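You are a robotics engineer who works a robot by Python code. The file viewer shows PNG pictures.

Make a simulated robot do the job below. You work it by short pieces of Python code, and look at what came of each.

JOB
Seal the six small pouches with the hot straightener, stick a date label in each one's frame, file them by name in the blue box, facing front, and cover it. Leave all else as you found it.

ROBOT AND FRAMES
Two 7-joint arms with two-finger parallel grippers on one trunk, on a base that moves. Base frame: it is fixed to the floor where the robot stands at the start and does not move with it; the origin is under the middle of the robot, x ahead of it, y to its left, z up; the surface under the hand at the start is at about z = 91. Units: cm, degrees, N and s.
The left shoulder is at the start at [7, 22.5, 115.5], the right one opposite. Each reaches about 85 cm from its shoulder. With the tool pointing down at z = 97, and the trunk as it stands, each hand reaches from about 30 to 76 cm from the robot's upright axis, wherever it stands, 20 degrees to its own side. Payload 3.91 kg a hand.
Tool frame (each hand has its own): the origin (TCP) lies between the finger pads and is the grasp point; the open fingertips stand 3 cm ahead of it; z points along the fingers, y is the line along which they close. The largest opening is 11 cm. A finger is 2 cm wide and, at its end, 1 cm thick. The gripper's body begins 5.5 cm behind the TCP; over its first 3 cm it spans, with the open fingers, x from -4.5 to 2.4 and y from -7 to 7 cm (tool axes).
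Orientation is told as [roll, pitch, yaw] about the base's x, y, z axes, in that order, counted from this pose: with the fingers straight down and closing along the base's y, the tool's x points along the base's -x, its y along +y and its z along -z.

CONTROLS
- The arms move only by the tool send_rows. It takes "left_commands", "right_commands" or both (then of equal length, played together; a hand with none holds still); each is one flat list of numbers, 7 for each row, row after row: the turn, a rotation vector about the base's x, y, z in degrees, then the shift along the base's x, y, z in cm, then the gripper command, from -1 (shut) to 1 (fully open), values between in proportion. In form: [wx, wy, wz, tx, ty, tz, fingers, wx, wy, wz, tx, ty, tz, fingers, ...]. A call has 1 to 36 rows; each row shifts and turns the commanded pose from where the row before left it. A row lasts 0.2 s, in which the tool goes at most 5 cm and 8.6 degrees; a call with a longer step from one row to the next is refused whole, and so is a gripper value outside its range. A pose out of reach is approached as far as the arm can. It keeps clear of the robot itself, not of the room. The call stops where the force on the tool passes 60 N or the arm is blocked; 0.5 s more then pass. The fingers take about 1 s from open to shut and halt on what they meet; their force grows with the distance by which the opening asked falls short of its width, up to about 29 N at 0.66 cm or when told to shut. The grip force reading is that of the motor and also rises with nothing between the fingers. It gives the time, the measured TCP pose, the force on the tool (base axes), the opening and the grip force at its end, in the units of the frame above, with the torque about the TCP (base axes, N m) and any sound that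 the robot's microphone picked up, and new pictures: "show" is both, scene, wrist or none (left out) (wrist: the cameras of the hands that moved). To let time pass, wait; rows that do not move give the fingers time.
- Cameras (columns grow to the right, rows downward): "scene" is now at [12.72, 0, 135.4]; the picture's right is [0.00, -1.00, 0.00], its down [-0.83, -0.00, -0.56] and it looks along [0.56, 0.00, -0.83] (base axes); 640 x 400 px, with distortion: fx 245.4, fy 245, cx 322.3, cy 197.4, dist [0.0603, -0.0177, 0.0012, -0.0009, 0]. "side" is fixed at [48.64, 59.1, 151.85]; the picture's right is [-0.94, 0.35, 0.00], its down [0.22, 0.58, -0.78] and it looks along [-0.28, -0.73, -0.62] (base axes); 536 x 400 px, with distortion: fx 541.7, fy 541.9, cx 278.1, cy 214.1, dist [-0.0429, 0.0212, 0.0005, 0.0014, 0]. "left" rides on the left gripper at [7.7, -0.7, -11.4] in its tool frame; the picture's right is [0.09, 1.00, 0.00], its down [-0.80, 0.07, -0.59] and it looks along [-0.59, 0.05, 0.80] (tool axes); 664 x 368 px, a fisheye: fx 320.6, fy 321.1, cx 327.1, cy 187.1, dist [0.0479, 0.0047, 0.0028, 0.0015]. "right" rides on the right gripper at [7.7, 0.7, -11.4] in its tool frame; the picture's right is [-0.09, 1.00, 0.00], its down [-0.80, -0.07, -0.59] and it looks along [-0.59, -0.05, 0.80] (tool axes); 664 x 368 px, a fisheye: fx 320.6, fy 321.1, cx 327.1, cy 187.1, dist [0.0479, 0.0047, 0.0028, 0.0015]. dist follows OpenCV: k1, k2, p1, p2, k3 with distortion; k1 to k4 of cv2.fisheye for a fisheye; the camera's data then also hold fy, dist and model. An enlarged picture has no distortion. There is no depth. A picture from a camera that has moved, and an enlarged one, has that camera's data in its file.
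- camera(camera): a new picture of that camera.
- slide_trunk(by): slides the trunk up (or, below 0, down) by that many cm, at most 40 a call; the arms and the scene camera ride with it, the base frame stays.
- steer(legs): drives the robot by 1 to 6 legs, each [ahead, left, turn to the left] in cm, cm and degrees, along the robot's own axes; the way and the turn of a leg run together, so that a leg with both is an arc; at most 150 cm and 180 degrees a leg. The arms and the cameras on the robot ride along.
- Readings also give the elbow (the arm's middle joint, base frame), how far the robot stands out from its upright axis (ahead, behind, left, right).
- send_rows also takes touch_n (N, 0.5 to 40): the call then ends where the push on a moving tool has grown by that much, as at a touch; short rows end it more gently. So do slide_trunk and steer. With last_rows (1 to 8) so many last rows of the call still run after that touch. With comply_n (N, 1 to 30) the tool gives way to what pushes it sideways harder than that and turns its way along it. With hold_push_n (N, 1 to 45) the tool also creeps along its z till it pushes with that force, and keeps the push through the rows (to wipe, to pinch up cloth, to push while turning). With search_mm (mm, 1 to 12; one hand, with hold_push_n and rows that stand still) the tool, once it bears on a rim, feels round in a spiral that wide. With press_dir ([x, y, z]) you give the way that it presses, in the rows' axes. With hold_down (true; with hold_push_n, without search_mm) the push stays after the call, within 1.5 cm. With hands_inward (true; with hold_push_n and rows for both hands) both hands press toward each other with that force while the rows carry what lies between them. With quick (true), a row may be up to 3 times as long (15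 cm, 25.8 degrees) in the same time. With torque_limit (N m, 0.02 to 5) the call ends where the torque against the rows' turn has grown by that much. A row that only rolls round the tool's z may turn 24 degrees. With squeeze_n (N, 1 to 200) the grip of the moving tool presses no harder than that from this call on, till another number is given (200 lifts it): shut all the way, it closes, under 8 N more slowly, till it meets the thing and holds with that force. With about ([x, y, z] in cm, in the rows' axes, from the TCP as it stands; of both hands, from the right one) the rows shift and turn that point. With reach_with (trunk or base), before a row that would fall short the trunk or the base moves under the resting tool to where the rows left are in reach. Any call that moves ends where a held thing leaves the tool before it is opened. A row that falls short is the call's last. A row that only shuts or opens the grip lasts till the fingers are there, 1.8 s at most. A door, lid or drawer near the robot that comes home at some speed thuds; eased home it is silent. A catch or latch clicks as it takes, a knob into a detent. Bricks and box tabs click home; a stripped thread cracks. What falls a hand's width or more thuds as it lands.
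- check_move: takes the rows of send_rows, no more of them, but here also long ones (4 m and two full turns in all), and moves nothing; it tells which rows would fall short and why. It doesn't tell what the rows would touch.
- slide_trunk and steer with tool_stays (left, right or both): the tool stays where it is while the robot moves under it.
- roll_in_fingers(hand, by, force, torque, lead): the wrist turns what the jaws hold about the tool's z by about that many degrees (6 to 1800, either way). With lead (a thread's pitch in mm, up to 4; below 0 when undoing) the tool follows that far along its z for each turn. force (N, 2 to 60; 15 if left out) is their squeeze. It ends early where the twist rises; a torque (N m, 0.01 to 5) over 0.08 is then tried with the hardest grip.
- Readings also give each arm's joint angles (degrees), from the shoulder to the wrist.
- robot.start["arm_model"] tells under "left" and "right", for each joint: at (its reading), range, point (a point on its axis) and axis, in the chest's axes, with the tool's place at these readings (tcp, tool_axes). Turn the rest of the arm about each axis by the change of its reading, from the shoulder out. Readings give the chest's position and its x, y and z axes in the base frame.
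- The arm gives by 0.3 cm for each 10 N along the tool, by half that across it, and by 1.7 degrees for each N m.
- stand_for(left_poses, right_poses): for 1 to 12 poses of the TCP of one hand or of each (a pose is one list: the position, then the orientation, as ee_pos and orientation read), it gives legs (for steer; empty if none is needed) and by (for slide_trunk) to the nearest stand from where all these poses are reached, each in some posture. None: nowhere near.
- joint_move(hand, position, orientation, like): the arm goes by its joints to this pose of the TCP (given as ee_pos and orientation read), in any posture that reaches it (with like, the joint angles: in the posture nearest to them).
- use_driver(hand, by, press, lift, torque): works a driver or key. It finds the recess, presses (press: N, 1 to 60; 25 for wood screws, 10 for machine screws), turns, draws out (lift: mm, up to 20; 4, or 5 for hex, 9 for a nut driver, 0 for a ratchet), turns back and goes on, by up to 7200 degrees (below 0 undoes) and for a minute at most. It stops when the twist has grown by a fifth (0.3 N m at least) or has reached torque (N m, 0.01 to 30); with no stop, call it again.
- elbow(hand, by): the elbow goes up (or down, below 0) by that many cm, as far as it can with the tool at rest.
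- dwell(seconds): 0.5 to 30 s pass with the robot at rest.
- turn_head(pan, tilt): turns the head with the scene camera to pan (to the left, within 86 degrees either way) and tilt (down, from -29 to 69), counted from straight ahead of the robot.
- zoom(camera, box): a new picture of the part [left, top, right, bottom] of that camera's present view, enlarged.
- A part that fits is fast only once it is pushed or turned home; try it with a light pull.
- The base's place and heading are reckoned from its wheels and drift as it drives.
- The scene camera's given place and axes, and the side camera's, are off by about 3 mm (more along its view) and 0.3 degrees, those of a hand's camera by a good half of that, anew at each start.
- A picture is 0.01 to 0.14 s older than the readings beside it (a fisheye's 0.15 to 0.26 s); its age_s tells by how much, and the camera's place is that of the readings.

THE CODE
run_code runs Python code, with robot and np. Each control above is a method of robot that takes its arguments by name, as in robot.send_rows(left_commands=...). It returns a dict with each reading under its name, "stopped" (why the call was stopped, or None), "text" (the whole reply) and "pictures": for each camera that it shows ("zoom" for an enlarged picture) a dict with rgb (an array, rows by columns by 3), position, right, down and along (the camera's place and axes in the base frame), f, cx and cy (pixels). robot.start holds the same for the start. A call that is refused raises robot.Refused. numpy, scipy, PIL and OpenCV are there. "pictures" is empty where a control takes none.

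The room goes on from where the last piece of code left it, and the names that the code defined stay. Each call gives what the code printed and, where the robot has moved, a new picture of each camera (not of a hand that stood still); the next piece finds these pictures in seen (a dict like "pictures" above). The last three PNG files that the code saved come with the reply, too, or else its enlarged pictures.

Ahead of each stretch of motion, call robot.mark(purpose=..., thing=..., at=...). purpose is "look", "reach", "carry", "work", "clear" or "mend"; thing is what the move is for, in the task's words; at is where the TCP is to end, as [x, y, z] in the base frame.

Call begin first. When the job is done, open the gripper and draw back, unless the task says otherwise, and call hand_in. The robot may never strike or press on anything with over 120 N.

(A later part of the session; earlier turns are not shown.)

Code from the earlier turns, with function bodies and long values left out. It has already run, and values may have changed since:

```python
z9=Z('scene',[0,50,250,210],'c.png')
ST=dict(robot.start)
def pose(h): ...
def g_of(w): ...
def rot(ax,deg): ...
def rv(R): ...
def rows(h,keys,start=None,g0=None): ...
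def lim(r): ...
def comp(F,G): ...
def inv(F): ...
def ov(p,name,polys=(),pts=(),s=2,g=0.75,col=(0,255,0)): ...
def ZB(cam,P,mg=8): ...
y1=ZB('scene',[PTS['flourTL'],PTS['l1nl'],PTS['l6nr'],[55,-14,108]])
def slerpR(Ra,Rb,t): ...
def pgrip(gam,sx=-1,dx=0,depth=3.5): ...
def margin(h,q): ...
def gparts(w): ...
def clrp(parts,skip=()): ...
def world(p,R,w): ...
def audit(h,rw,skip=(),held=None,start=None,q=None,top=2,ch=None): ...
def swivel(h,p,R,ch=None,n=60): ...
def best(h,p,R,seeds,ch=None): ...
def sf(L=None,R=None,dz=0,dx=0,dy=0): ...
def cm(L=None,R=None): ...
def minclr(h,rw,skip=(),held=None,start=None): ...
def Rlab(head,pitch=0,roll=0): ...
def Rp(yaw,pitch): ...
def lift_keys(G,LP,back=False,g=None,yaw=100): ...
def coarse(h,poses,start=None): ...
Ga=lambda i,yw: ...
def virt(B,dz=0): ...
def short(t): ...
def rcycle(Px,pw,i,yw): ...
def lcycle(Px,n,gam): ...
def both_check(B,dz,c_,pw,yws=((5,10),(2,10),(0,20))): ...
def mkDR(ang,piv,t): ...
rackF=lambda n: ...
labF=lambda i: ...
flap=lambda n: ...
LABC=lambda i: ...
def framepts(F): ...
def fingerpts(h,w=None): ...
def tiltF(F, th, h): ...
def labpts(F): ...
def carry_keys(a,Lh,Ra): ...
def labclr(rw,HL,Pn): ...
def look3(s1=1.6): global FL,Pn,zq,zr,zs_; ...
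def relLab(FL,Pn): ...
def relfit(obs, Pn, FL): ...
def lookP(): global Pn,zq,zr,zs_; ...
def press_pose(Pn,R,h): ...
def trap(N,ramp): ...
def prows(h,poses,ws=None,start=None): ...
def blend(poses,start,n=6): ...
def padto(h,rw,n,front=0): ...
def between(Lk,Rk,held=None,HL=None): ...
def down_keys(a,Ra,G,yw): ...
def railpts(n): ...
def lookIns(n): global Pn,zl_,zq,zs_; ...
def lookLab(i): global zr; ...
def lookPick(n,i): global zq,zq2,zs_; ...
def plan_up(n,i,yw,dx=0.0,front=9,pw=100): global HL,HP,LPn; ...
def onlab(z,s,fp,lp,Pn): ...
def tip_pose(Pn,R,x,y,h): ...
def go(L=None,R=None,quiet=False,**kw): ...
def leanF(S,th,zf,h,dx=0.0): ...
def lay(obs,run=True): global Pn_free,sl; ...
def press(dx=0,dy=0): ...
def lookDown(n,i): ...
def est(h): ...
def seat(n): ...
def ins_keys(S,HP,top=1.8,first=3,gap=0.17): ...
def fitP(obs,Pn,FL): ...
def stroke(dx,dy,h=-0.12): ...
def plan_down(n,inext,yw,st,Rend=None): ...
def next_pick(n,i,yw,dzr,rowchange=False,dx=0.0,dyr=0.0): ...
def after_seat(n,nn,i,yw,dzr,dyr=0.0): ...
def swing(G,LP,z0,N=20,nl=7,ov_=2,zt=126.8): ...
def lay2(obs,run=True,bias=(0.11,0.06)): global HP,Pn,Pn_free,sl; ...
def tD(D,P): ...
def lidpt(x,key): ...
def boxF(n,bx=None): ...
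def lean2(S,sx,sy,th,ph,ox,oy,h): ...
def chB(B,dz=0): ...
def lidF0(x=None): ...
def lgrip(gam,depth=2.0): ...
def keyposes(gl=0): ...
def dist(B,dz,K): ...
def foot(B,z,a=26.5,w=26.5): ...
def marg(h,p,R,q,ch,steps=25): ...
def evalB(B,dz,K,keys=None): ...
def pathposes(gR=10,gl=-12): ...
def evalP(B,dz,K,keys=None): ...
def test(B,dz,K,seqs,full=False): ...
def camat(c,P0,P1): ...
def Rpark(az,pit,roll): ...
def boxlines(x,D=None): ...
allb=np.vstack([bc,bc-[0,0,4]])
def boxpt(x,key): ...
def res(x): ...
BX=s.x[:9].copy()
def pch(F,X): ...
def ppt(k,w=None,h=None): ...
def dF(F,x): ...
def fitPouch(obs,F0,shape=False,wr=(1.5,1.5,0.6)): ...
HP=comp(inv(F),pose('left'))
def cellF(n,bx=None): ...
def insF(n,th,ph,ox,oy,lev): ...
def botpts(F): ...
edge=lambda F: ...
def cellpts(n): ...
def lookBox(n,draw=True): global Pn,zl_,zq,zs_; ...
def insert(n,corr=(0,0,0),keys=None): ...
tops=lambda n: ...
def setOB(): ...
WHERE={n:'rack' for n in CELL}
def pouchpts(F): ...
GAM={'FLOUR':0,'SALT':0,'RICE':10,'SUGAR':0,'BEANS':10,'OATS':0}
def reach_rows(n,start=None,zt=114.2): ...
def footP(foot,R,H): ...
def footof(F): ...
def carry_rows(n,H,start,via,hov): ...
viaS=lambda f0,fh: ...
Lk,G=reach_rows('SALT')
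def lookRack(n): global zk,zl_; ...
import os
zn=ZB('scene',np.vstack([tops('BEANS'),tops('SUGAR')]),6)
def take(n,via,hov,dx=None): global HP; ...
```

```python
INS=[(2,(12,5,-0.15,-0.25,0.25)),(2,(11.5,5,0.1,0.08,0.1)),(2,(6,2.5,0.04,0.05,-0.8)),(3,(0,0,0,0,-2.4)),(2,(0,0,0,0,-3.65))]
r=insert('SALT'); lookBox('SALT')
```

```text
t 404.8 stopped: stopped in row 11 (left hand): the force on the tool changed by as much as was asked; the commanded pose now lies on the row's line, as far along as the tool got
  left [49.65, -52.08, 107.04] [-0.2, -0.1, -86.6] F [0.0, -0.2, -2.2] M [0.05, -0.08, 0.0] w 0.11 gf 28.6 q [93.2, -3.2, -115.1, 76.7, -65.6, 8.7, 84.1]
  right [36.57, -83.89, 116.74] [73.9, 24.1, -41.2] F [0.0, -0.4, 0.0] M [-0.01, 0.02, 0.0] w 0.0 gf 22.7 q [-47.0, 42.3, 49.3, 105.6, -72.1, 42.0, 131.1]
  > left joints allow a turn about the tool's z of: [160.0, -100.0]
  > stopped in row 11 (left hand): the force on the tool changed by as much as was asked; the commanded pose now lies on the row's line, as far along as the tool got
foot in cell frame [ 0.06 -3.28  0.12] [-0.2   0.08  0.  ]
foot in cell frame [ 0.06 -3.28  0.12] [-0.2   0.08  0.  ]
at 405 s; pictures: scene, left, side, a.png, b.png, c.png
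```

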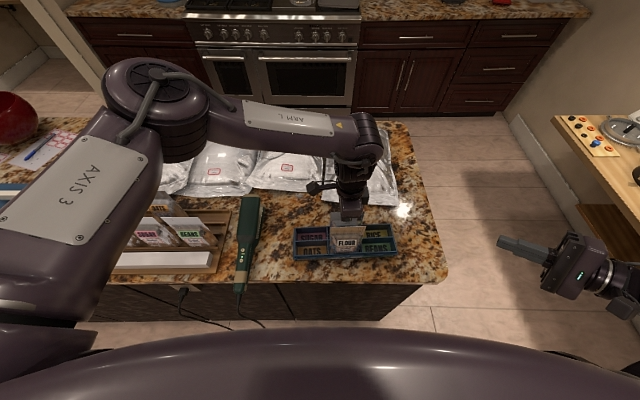

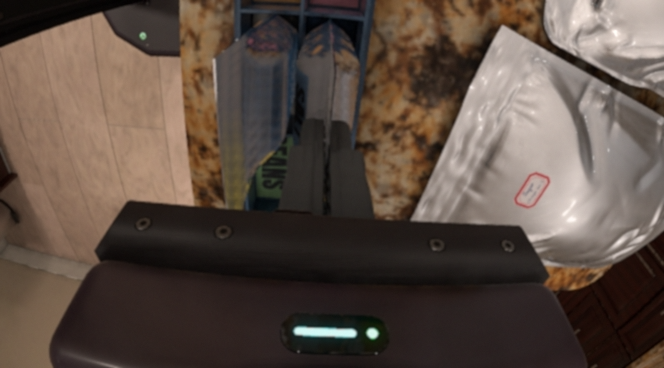

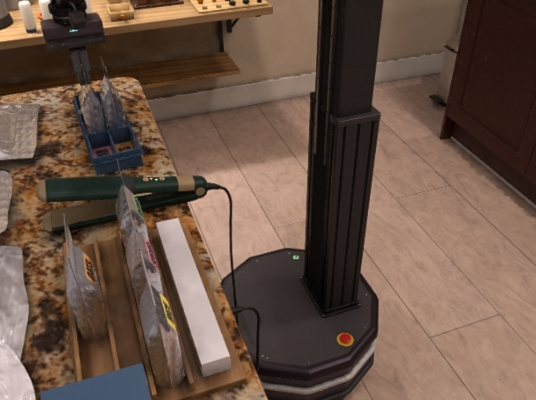

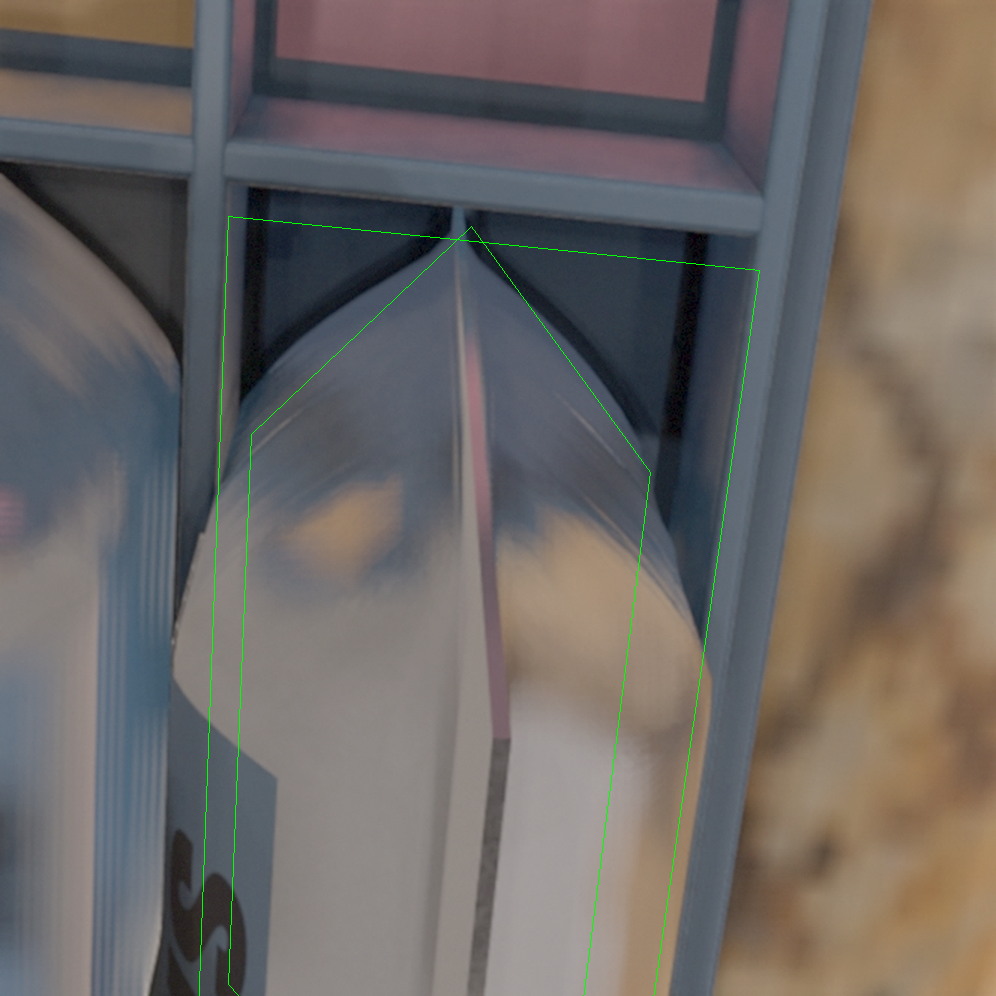

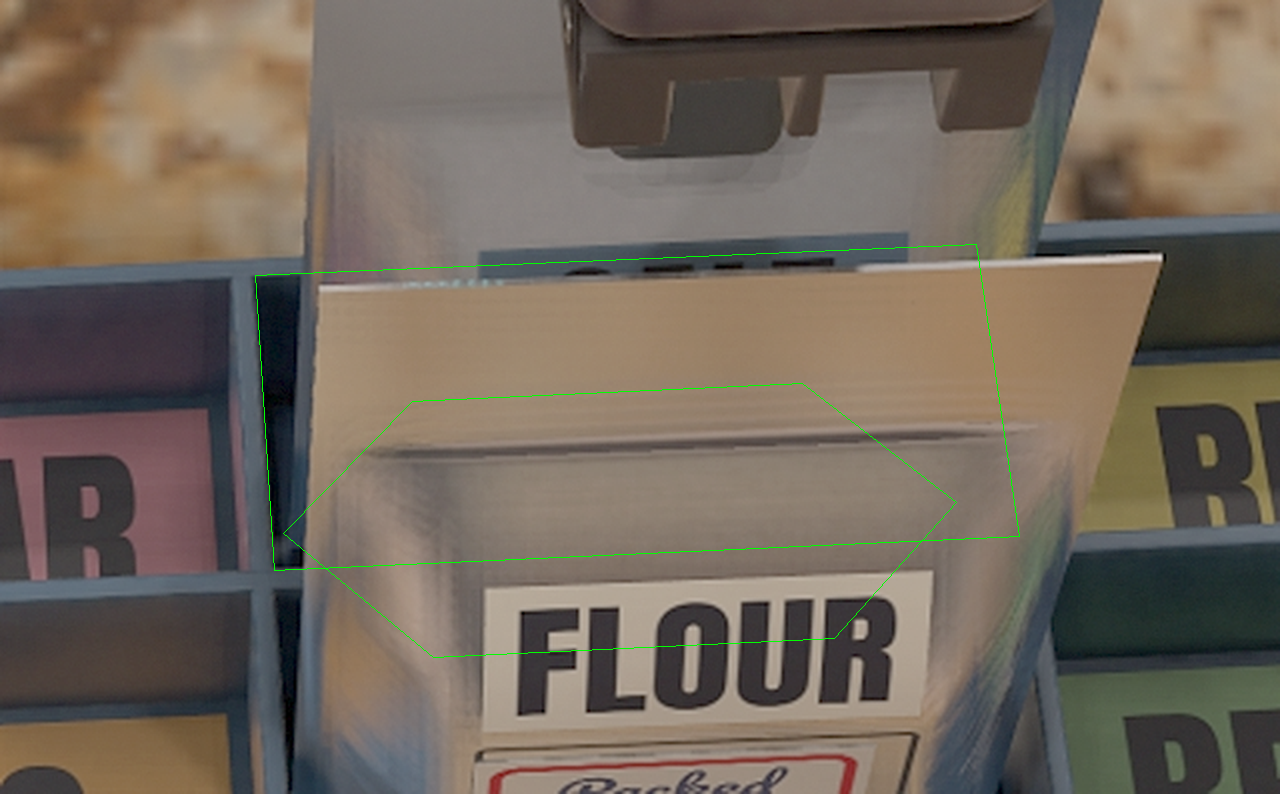

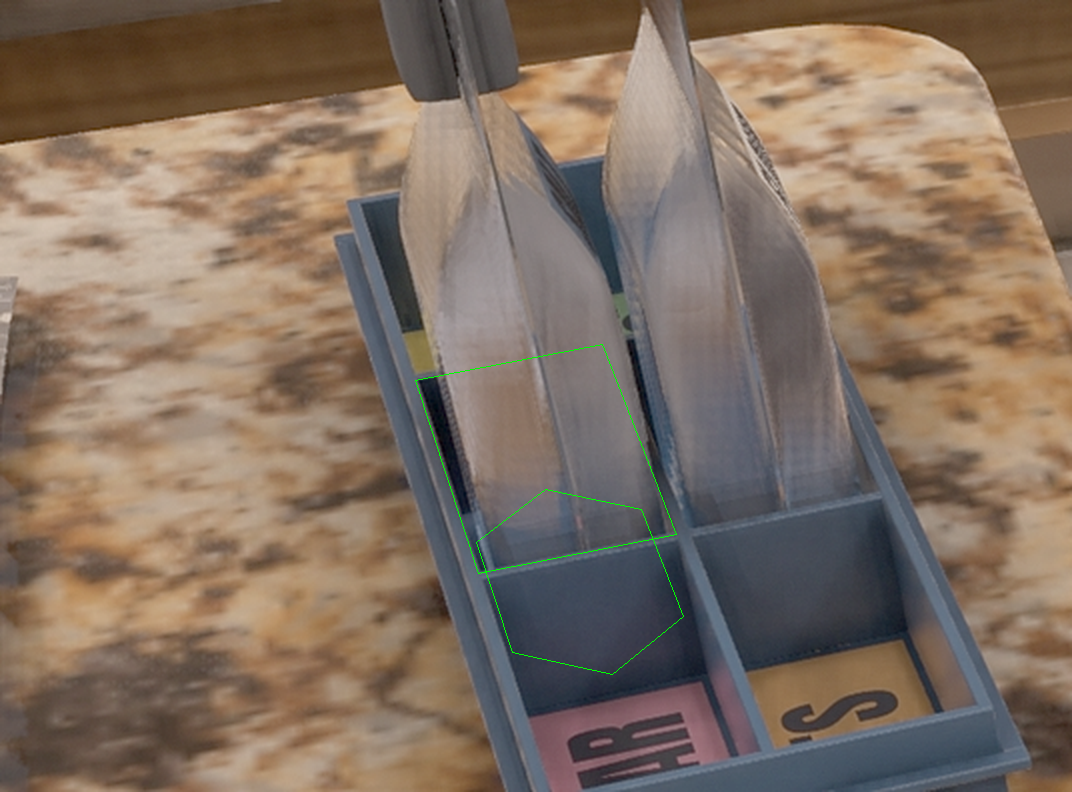

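```python
def reach(n,prev,run=True):
    global G
    WHERE[prev]='box'; setOB()
    Lk,G=reach_rows(n); t=cm(Lk); cl=minclr('left',Lk,skip=[n+'f',prev+'f',n,prev]); print(lim(Lk),short(t),cl[:2])
    if run and t.startswith('every') and cl[0][0]>1.0 and lim(Lk)[2]<=5:
        robot.mark(purpose='reach',thing=n+' pouch',at=list(np.round(G[0],1)))
        r=go(Lk); lookRack(n); print(pose('left')[0]-G[0])
        z=ZB('scene',np.vstack([allb,allb+[0,0,13]]),6); ov(z,'c.png',polys=boxlines(BX),s=1.6,g=0.6)
    return Lk
def reach_rows(n,start=None,zt=114.2):
    p0,R_0=est('left') if start is None else start; G=comp(rackF(n),pgrip(GAM[n]))
    d=np.linalg.norm((G[0]-p0)[:2]); u=np.r_[(G[0]-p0)[:2],0]/d
    a=np.r_[p0[:2],p0[2]+4.7]; b=np.r_[G[0][:2],G[0][2]+4.6]
    for m in range(int(d/4.6),30):
        ks=[(3,a+0.25*u,R_0,1.8),(2,np.r_[(a+4.5*u)[:2],zt],slerpR(R_0,G[1],0.05),2.4),(max(2,m-2),np.r_[(b-4.5*u)[:2],zt+0.5],slerpR(R_0,G[1],0.95),2.8),(2,b-0.2*u,G[1],2.8),(4,G[0],G[1],2.6)]
        rw=rows('left',ks,start=(p0,R_0),g0=g_of(1.6))
        if lim(rw)[2]<4.75: break
    return np.vstack([[[0,0,0,0,0,0,g_of(1.6)]],rw]),G
Lk=reach('OATS','SALT')
```

```text
(24, np.float64(0.3), np.float64(4.4)) OK [(0.8, 'fing', 'FLOUR', 1), (1.7, 'fing', 'FLOURf', 2)]
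at 405 s; pictures: scene, side
```

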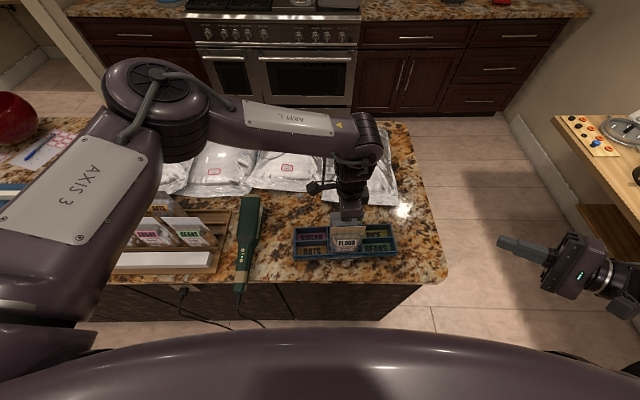

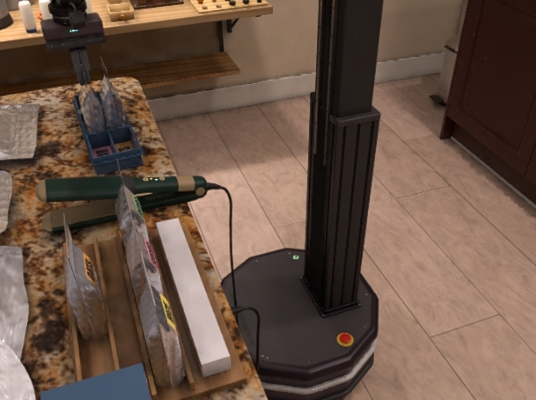

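```python
def reach(n,prev,run=True):
    global G
    WHERE[prev]='box'; setOB()
    Lk,G=reach_rows(n); t=cm(Lk); cl=minclr('left',Lk,skip=[n+'f',prev+'f',n,prev]); print(lim(Lk),short(t),cl[:2])
    if run and t.startswith('every') and cl[0][0]>0.55 and lim(Lk)[2]<=5:
        robot.mark(purpose='reach',thing=n+' pouch',at=list(np.round(G[0],1)))
        r=go(Lk); lookRack(n); print(pose('left')[0]-G[0])
        z=ZB('scene',np.vstack([allb,allb+[0,0,13]]),6); ov(z,'c.png',polys=boxlines(BX),s=1.6,g=0.6)
    return Lk
Lk=reach('OATS','SALT')
```

```text
(24, np.float64(0.3), np.float64(4.4)) OK [(0.8, 'fing', 'FLOUR', 1), (1.7, 'fing', 'FLOURf', 2)]
t 411.3 stopped: None
  left [55.59, 2.26, 107.69] [0.5, 0.0, -89.6] F [-0.9, 0.0, -0.2] M [-0.01, 0.02, -0.02] w 2.61 gf 0.0 q [98.1, 55.8, -125.9, 66.2, -64.0, 15.4, 12.6]
  right [36.47, -83.91, 116.75] [73.9, 24.0, -41.2] F [-0.8, -0.6, 0.1] M [0.05, 0.01, 0.01] w 0.0 gf 22.9 q [-47.0, 42.5, 49.2, 105.1, -72.1, 42.3, 130.9]
  > left joints allow a turn about the tool's z of: [190.0, -170.0]
    left meas-cmd [-0.1   0.2  -0.06] [ 0.  -0.5  0.3]
[-0.1   0.2  -0.06]
at 411 s; pictures: scene, left, side, a.png, b.png, c.png
```

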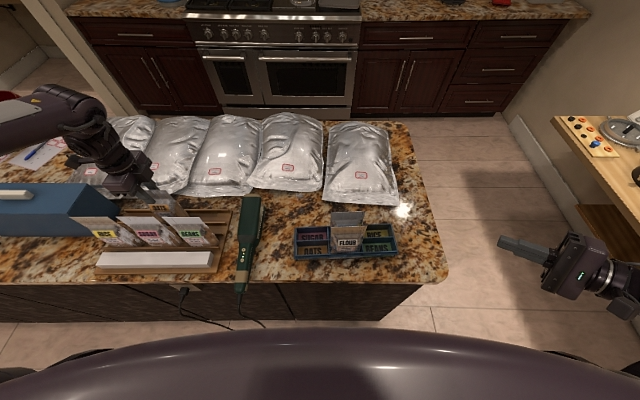

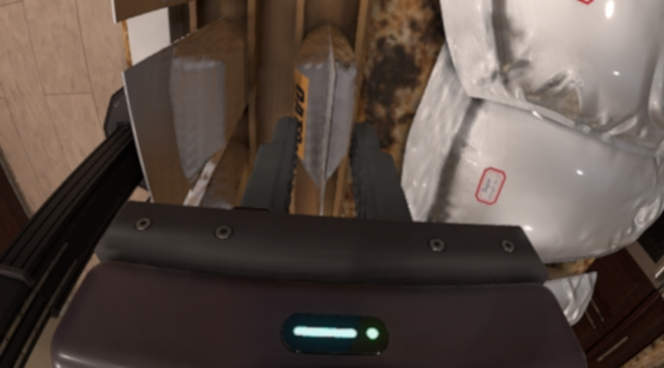

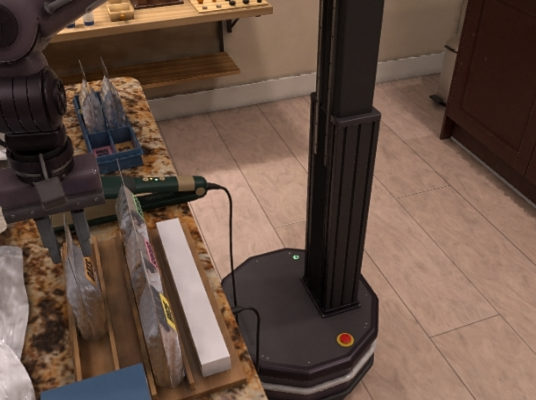

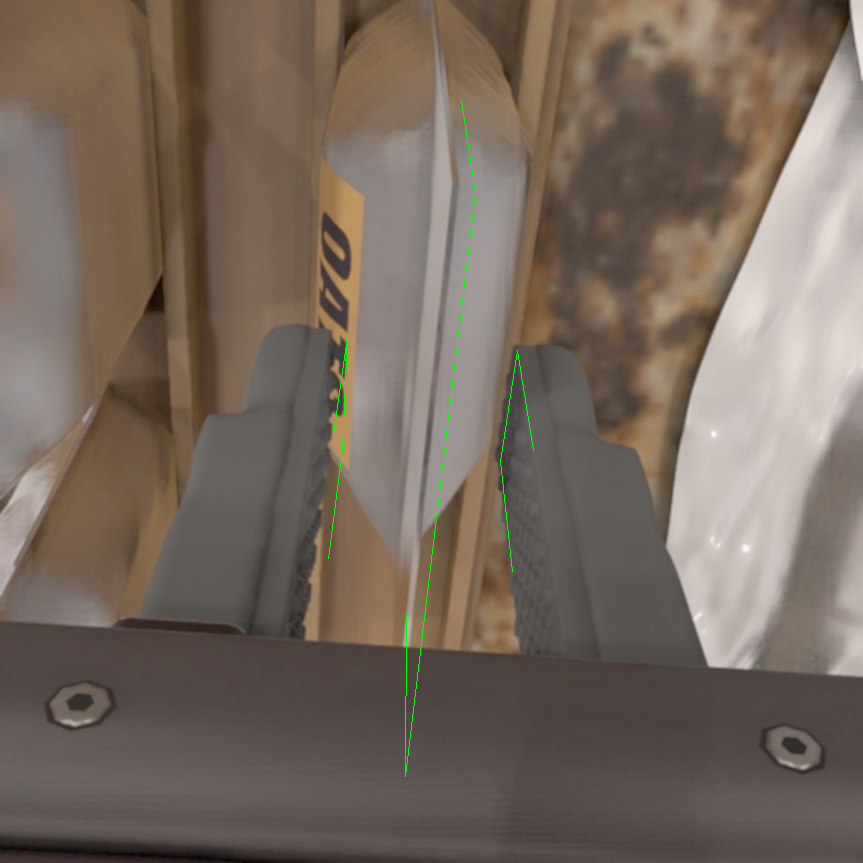

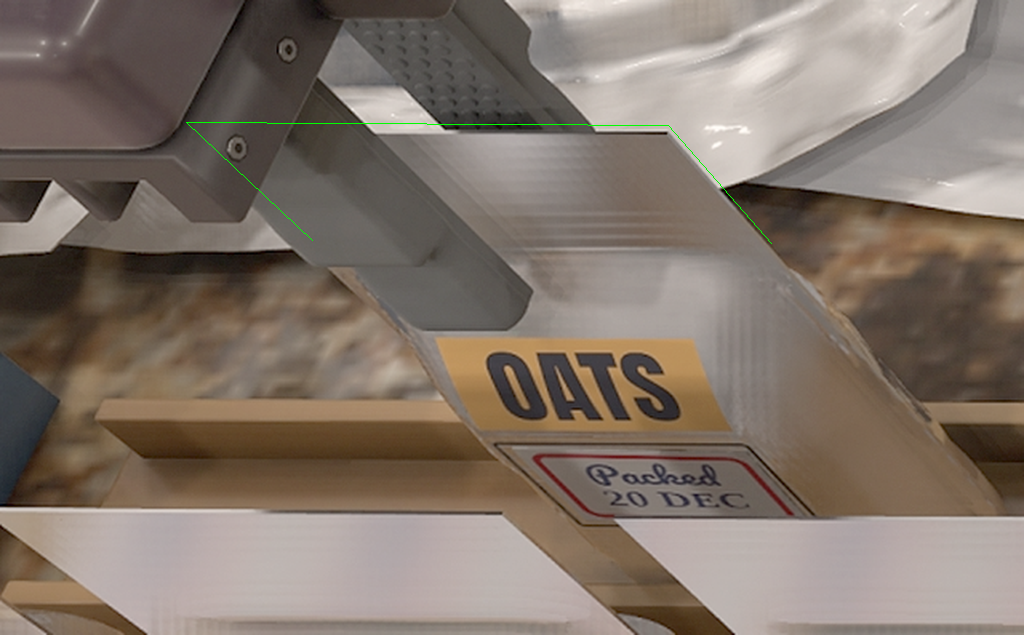

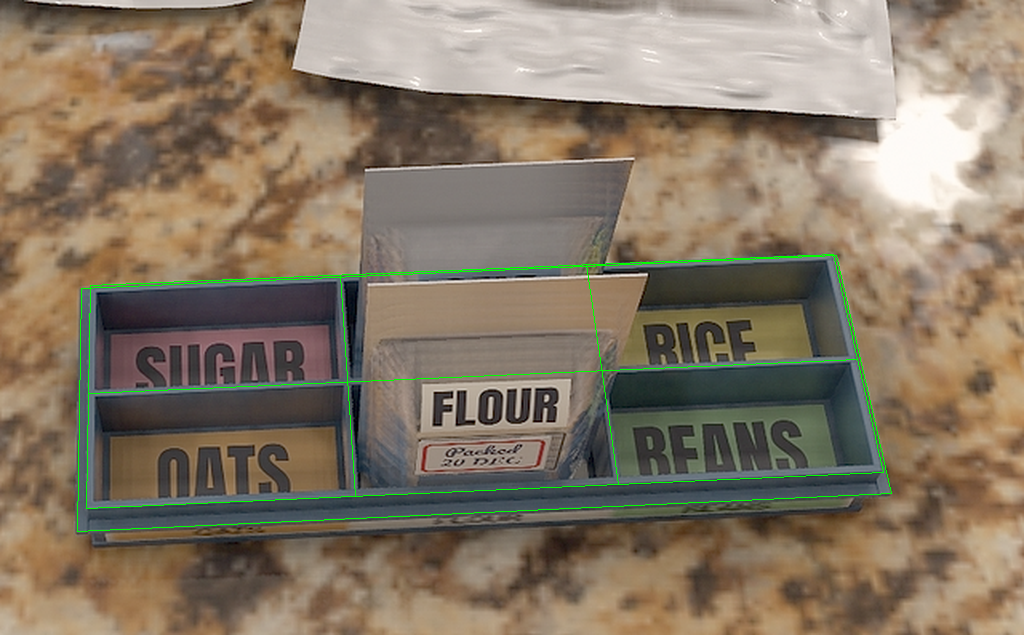

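```python
viaO=lambda f0,fh:[(3,f0+[0,0,3.6],0),(3,[55.4,-3.0,102.0],0.03),(3,[54.6,-14,105.5],0.15),(4,[50.0,-27,105.3],0.5),(3,[46.2,-36.5,102.5],0.85),(3,fh+[0.3,1.2,1.8],0.99),(2,fh,1)]
WHERE['OATS']='hand'; setOB(); Ck=carry_rows('OATS',pgrip(0),G,viaO,(12,5,-0.3,-0.1,1.5)); print(lim(Ck))
cl=minclr('left',Ck,held=pgrip(0),start=G,skip=['rails','rack'])
for x in sorted(cl,key=lambda x:x[3]): print(x,end=' ')
if min(x[0] for x in cl if x[2].startswith(('str','BEANS','SUGAR')))>2.3: take('OATS',viaO,(12,5,-0.3,-0.1,1.5),dx=0)
```

```text
(21, np.float64(1.7), np.float64(4.2))
(2.1, 'held', 'counter', 1) (3.4, 'held', 'counter', 2) (4.6, 'held', 'SUGAR', 3) (4.5, 'held', 'SUGAR', 4) (4.4, 'held', 'SUGAR', 5) (4.3, 'held', 'BEANS', 6) (4.1, 'held', 'BEANS', 7) (3.9, 'held', 'BEANS', 8) (3.7, 'held', 'BEANS', 9) (3.3, 'held', 'BEANS', 10) (4.1, 'held', 'str3', 11) (3.9, 'held', 'str3', 12) (3.8, 'held', 'str3', 13) (3.4, 'held', 'str3', 14) (4.6, 'held', 'str3', 15) (6.5, 'held', 'SALT', 16) (4.7, 'held', 'FLOUR', 17) (3.0, 'held', 'FLOUR', 18) (1.8, 'held', 'FLOUR', 19) (1.0, 'held', 'FLOUR', 20) (0.6, 'held', 'FLOUR', 21) t 412.1 stopped: None
  left [55.63, 2.22, 107.74] [0.4, 0.0, -89.6] F [0.4, -0.2, 0.0] M [0.02, 0.07, 0.04] w 0.11 gf 29.3 q [98.1, 55.6, -125.9, 66.0, -64.1, 15.5, 12.6]
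  right [36.47, -83.91, 116.75] [73.9, 24.0, -41.2] F [0.3, 0.1, 0.0] M [0.0, -0.02, -0.01] w 0.0 gf 22.0 q [-47.0, 42.5, 49.2, 105.1, -72.1, 42.3, 130.9]
  > left joints allow a turn about the tool's z of: [190.0, -170.0]
    left meas-cmd [-0.06  0.16 -0.01] [ 0.  -0.4  0.3]
HP [-0.16 -0.51  0.  ] [ 0.4  0.3 -0. ]
(21, np.float64(1.8), np.float64(4.2)) OK [(0.6, 'held', 'FLOUR', 21), (1.0, 'held', 'FLOUR', 20), (1.8, 'held', 'FLOUR', 19)]
t 416.8 stopped: None
  left [47.66, -41.17, 111.55] [-11.9, -5.0, -86.5] F [-0.1, -0.1, -1.1] M [0.0, 0.0, -0.01] w 0.06 gf 29.1 q [100.8, 19.5, -116.2, 93.7, -64.5, 21.3, 76.8]
  right [36.52, -84.0, 116.76] [74.0, 24.1, -41.3] F [-0.3, 0.0, 0.6] M [0.0, 0.02, -0.01] w 0.0 gf 22.8 q [-47.0, 42.3, 49.4, 105.5, -72.1, 42.1, 131.1]
  > left joints allow a turn about the tool's z of: [260.0, -100.0]
    left meas-cmd [ 0.16 -0.16  0.09] [ 0.  -0.3  0.4]
foot in cell frame [0.36 1.59 0.09] [-11.88  -0.34   5.  ]
at 417 s; pictures: scene, left, side, a.png, b.png, c.png
```

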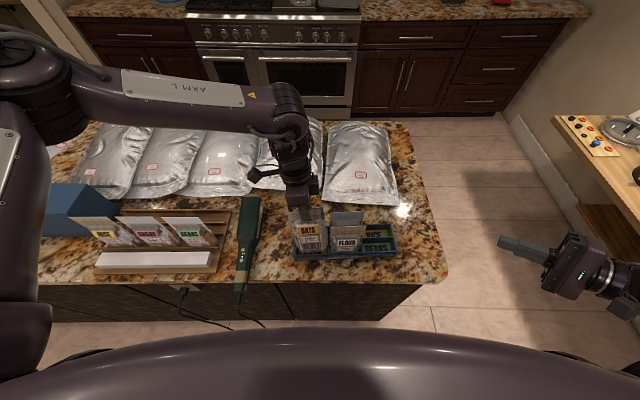

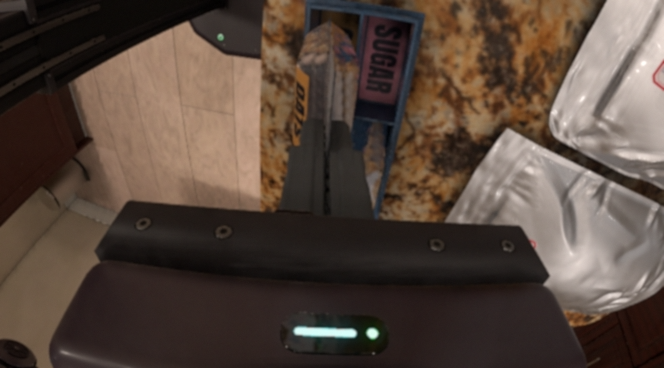

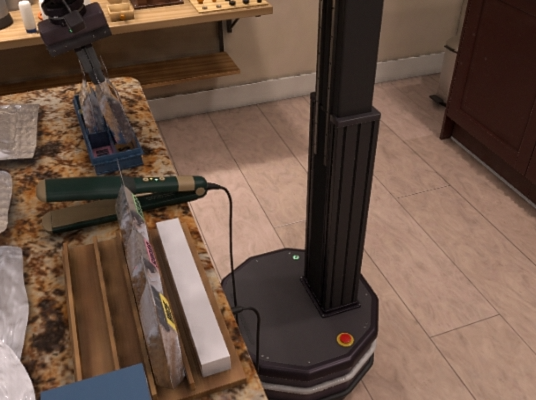

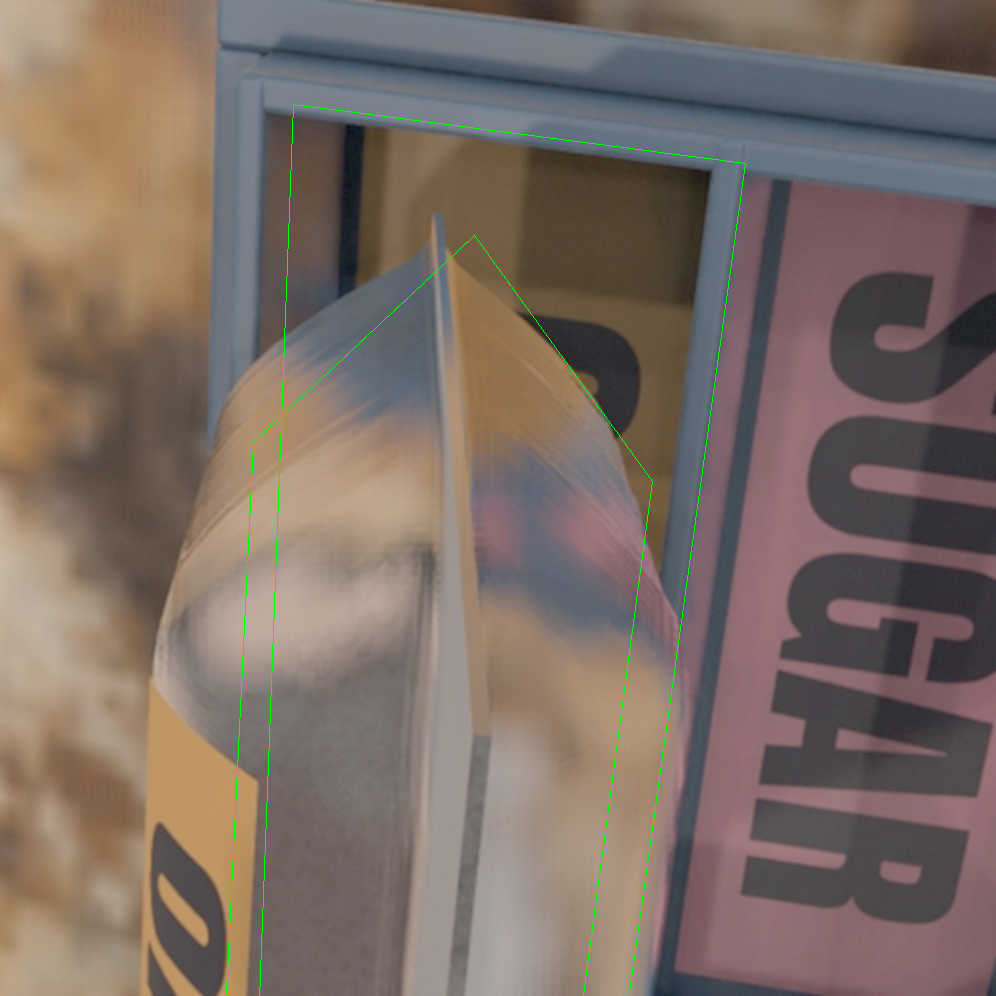

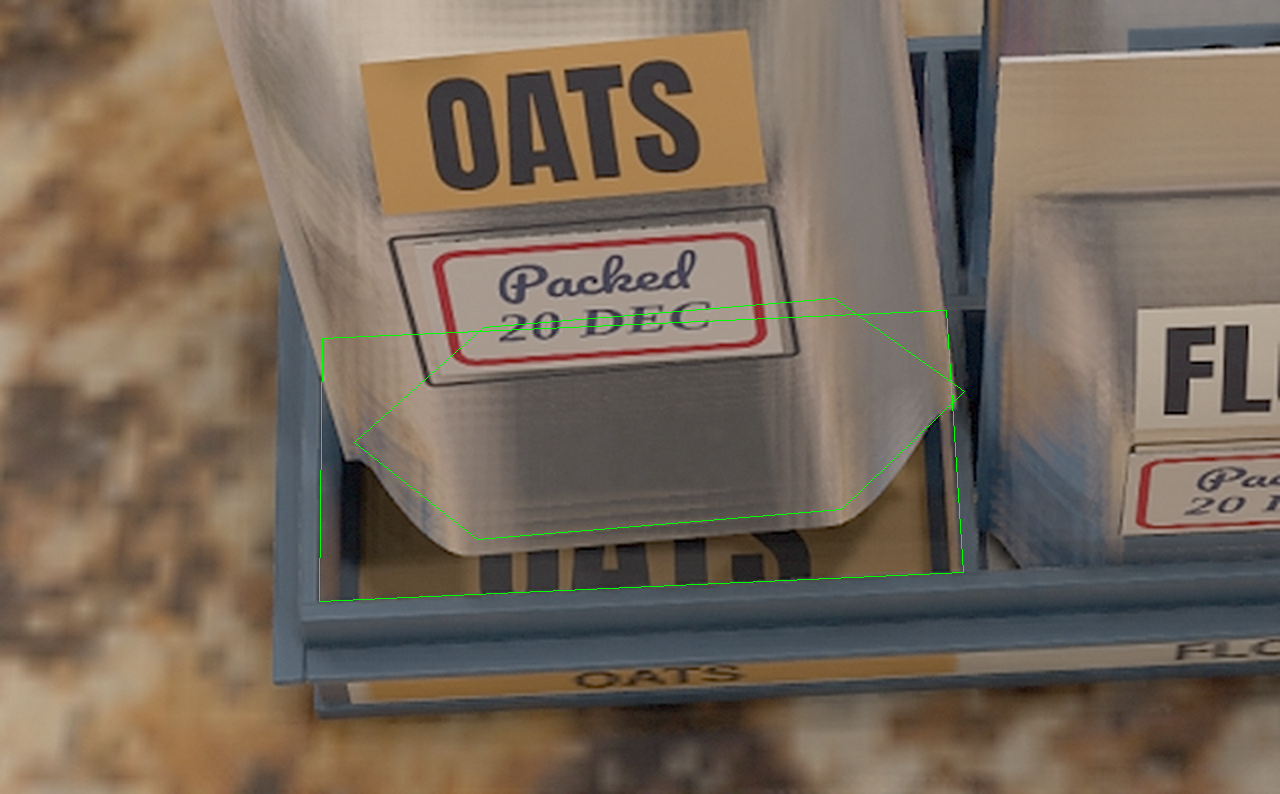

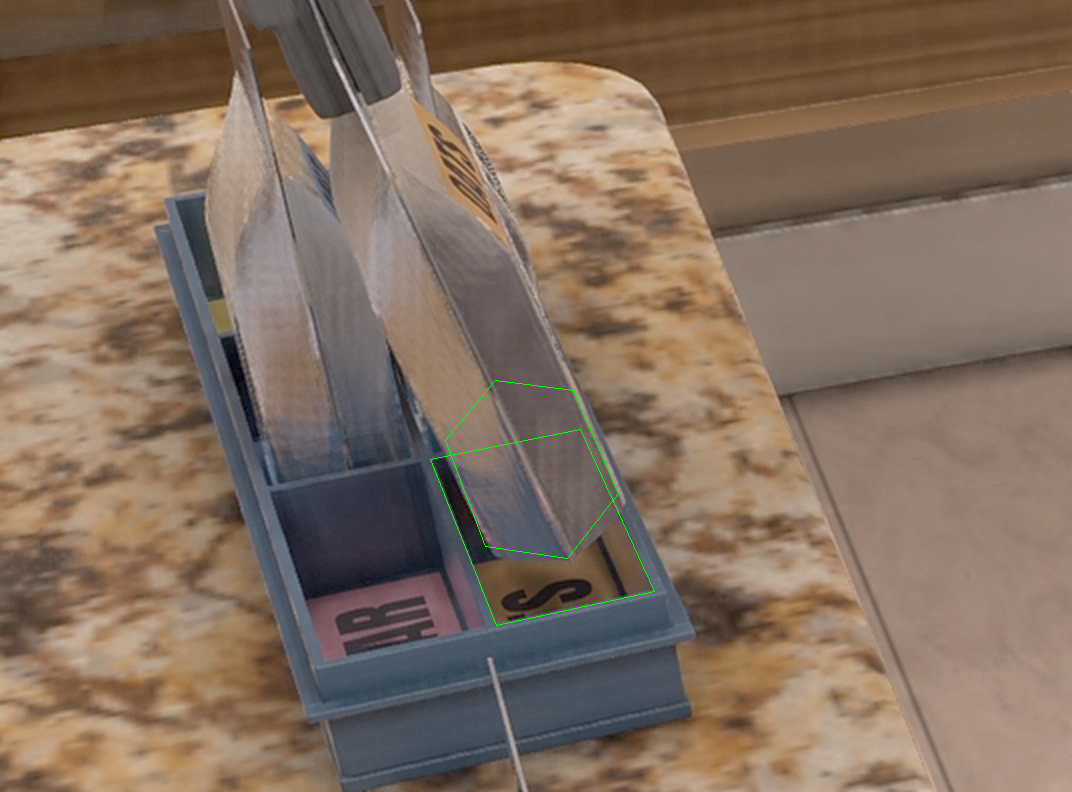

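```python
INS=[(2,(12,5,-0.25,-0.2,0.25)),(2,(11.5,5,0.1,0.08,0.1)),(2,(6,2.5,0.04,0.05,-0.8)),(3,(0,0,0,0,-2.4)),(2,(0,0,0,0,-3.65))]
r=insert('OATS',corr=(0.04,-0.09,0.04)); lookBox('OATS')
```

```text
t 420.6 stopped: stopped in row 11 (left hand): the force on the tool changed by as much as was asked; the commanded pose now lies on the row's line, as far along as the tool got
  left [44.5, -42.4, 107.03] [0.2, -0.1, -86.8] F [0.0, 0.5, -0.4] M [0.03, 0.02, -0.02] w 0.06 gf 29.3 q [97.1, 15.4, -118.0, 102.4, -63.0, 1.1, 88.5]
  right [36.56, -83.99, 116.76] [74.0, 24.1, -41.3] F [1.1, -0.1, -0.1] M [0.02, -0.01, 0.01] w 0.0 gf 22.9 q [-47.0, 42.4, 49.4, 105.5, -72.1, 42.1, 131.1]
  > left joints allow a turn about the tool's z of: [280.0, -90.0]
  > stopped in row 11 (left hand): the force on the tool changed by as much as was asked; the commanded pose now lies on the row's line, as far along as the tool got
foot in cell frame [ 0.1  -3.33  0.08] [ 0.2  -0.12  0.1 ]
foot in cell frame [ 0.1  -3.33  0.08] [ 0.2  -0.12  0.1 ]
at 421 s; pictures: scene, left, side, a.png, b.png, c.png
```

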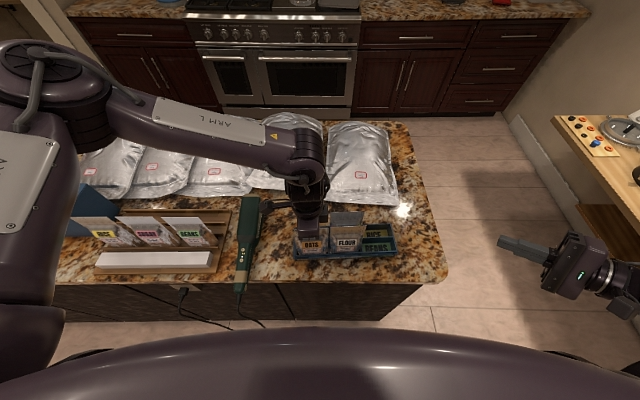

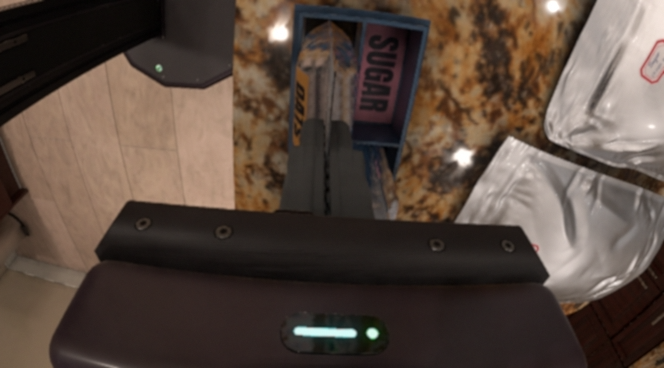

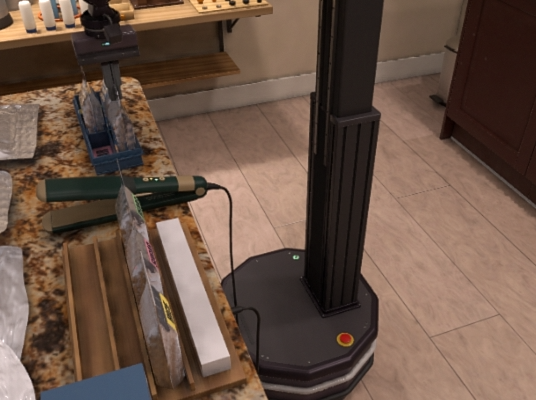

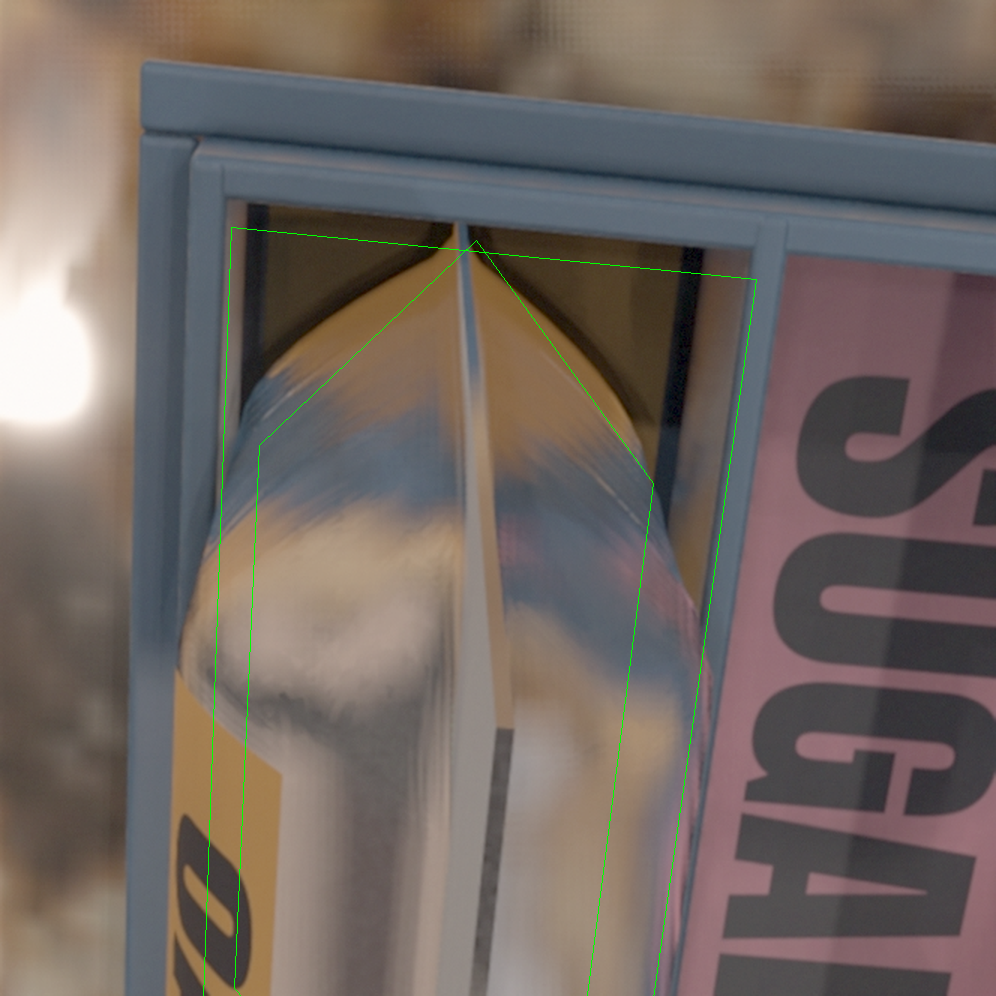

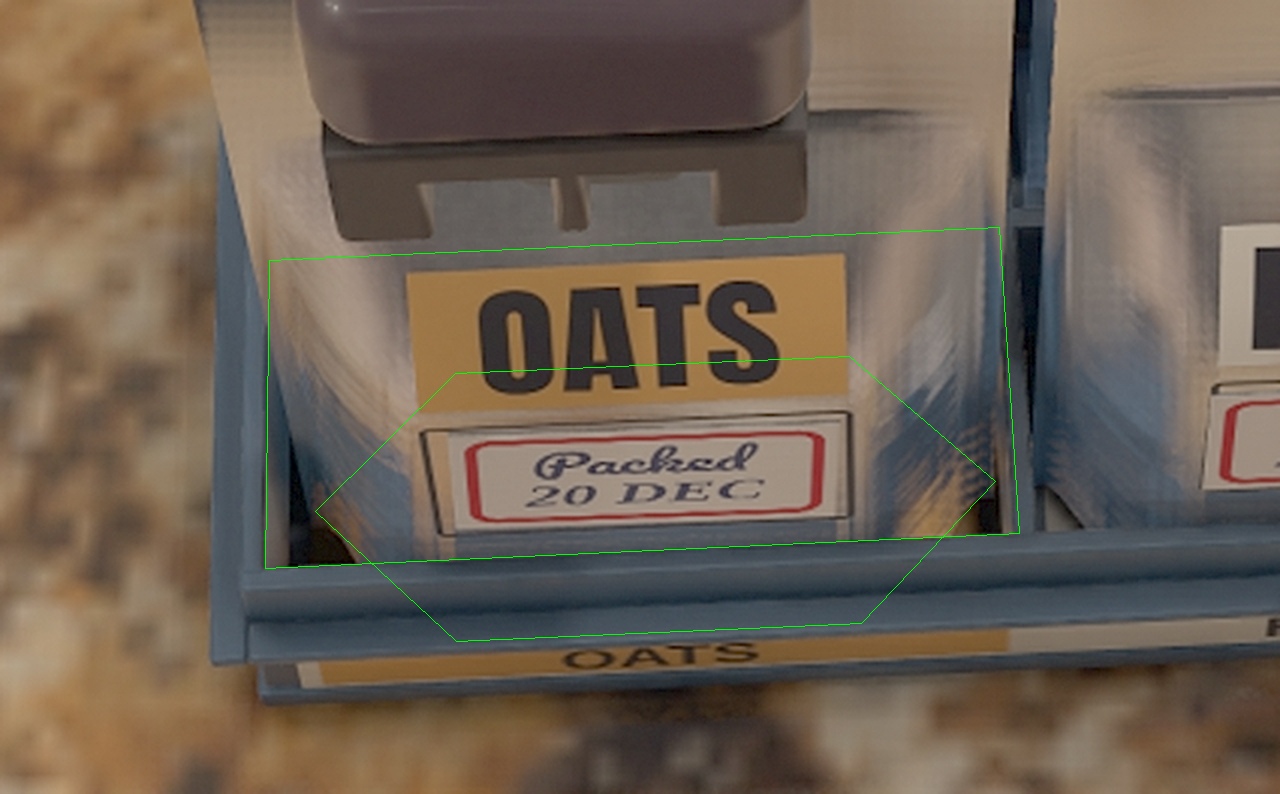

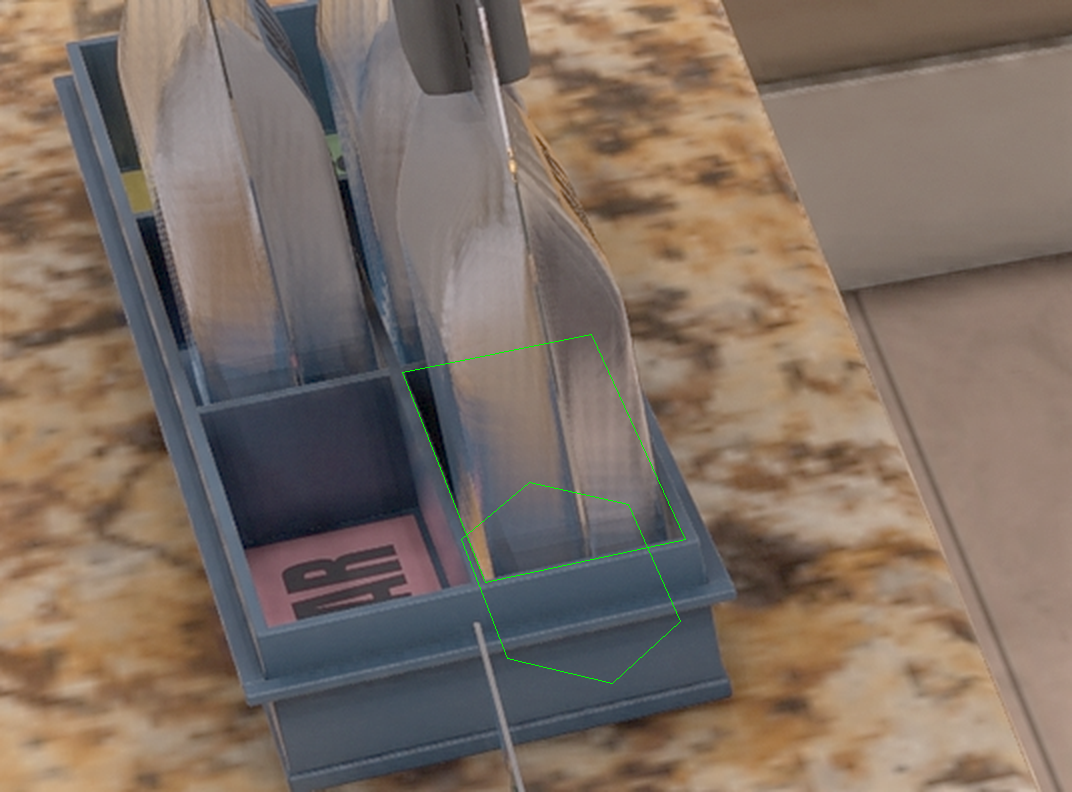

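```python
Lk=reach('SUGAR','OATS')
```

```text
(21, np.float64(0.4), np.float64(4.6)) OK [(3.4, 'fing', 'BEANSf', 12), (3.5, 'fing', 'BEANSf', 13)]
t 425.8 stopped: None
  left [47.43, 2.29, 107.96] [-0.2, 0.2, -90.0] F [0.4, -0.1, 0.3] M [-0.01, -0.03, 0.0] w 2.58 gf 0.1 q [105.9, 71.9, -128.5, 86.6, -67.0, 6.0, 13.9]
  right [36.54, -83.88, 116.73] [73.9, 24.0, -41.2] F [0.1, 0.0, -0.3] M [-0.01, 0.0, -0.01] w 0.0 gf 22.7 q [-47.0, 42.5, 49.6, 105.4, -72.2, 42.2, 131.3]
  > left joints allow a turn about the tool's z of: [190.0, -160.0]
    left meas-cmd [0.12 0.24 0.21] [ 0.2  0.2 -0.1]
[0.12 0.24 0.21]
at 426 s; pictures: scene, left, side, a.png, b.png, c.png
```

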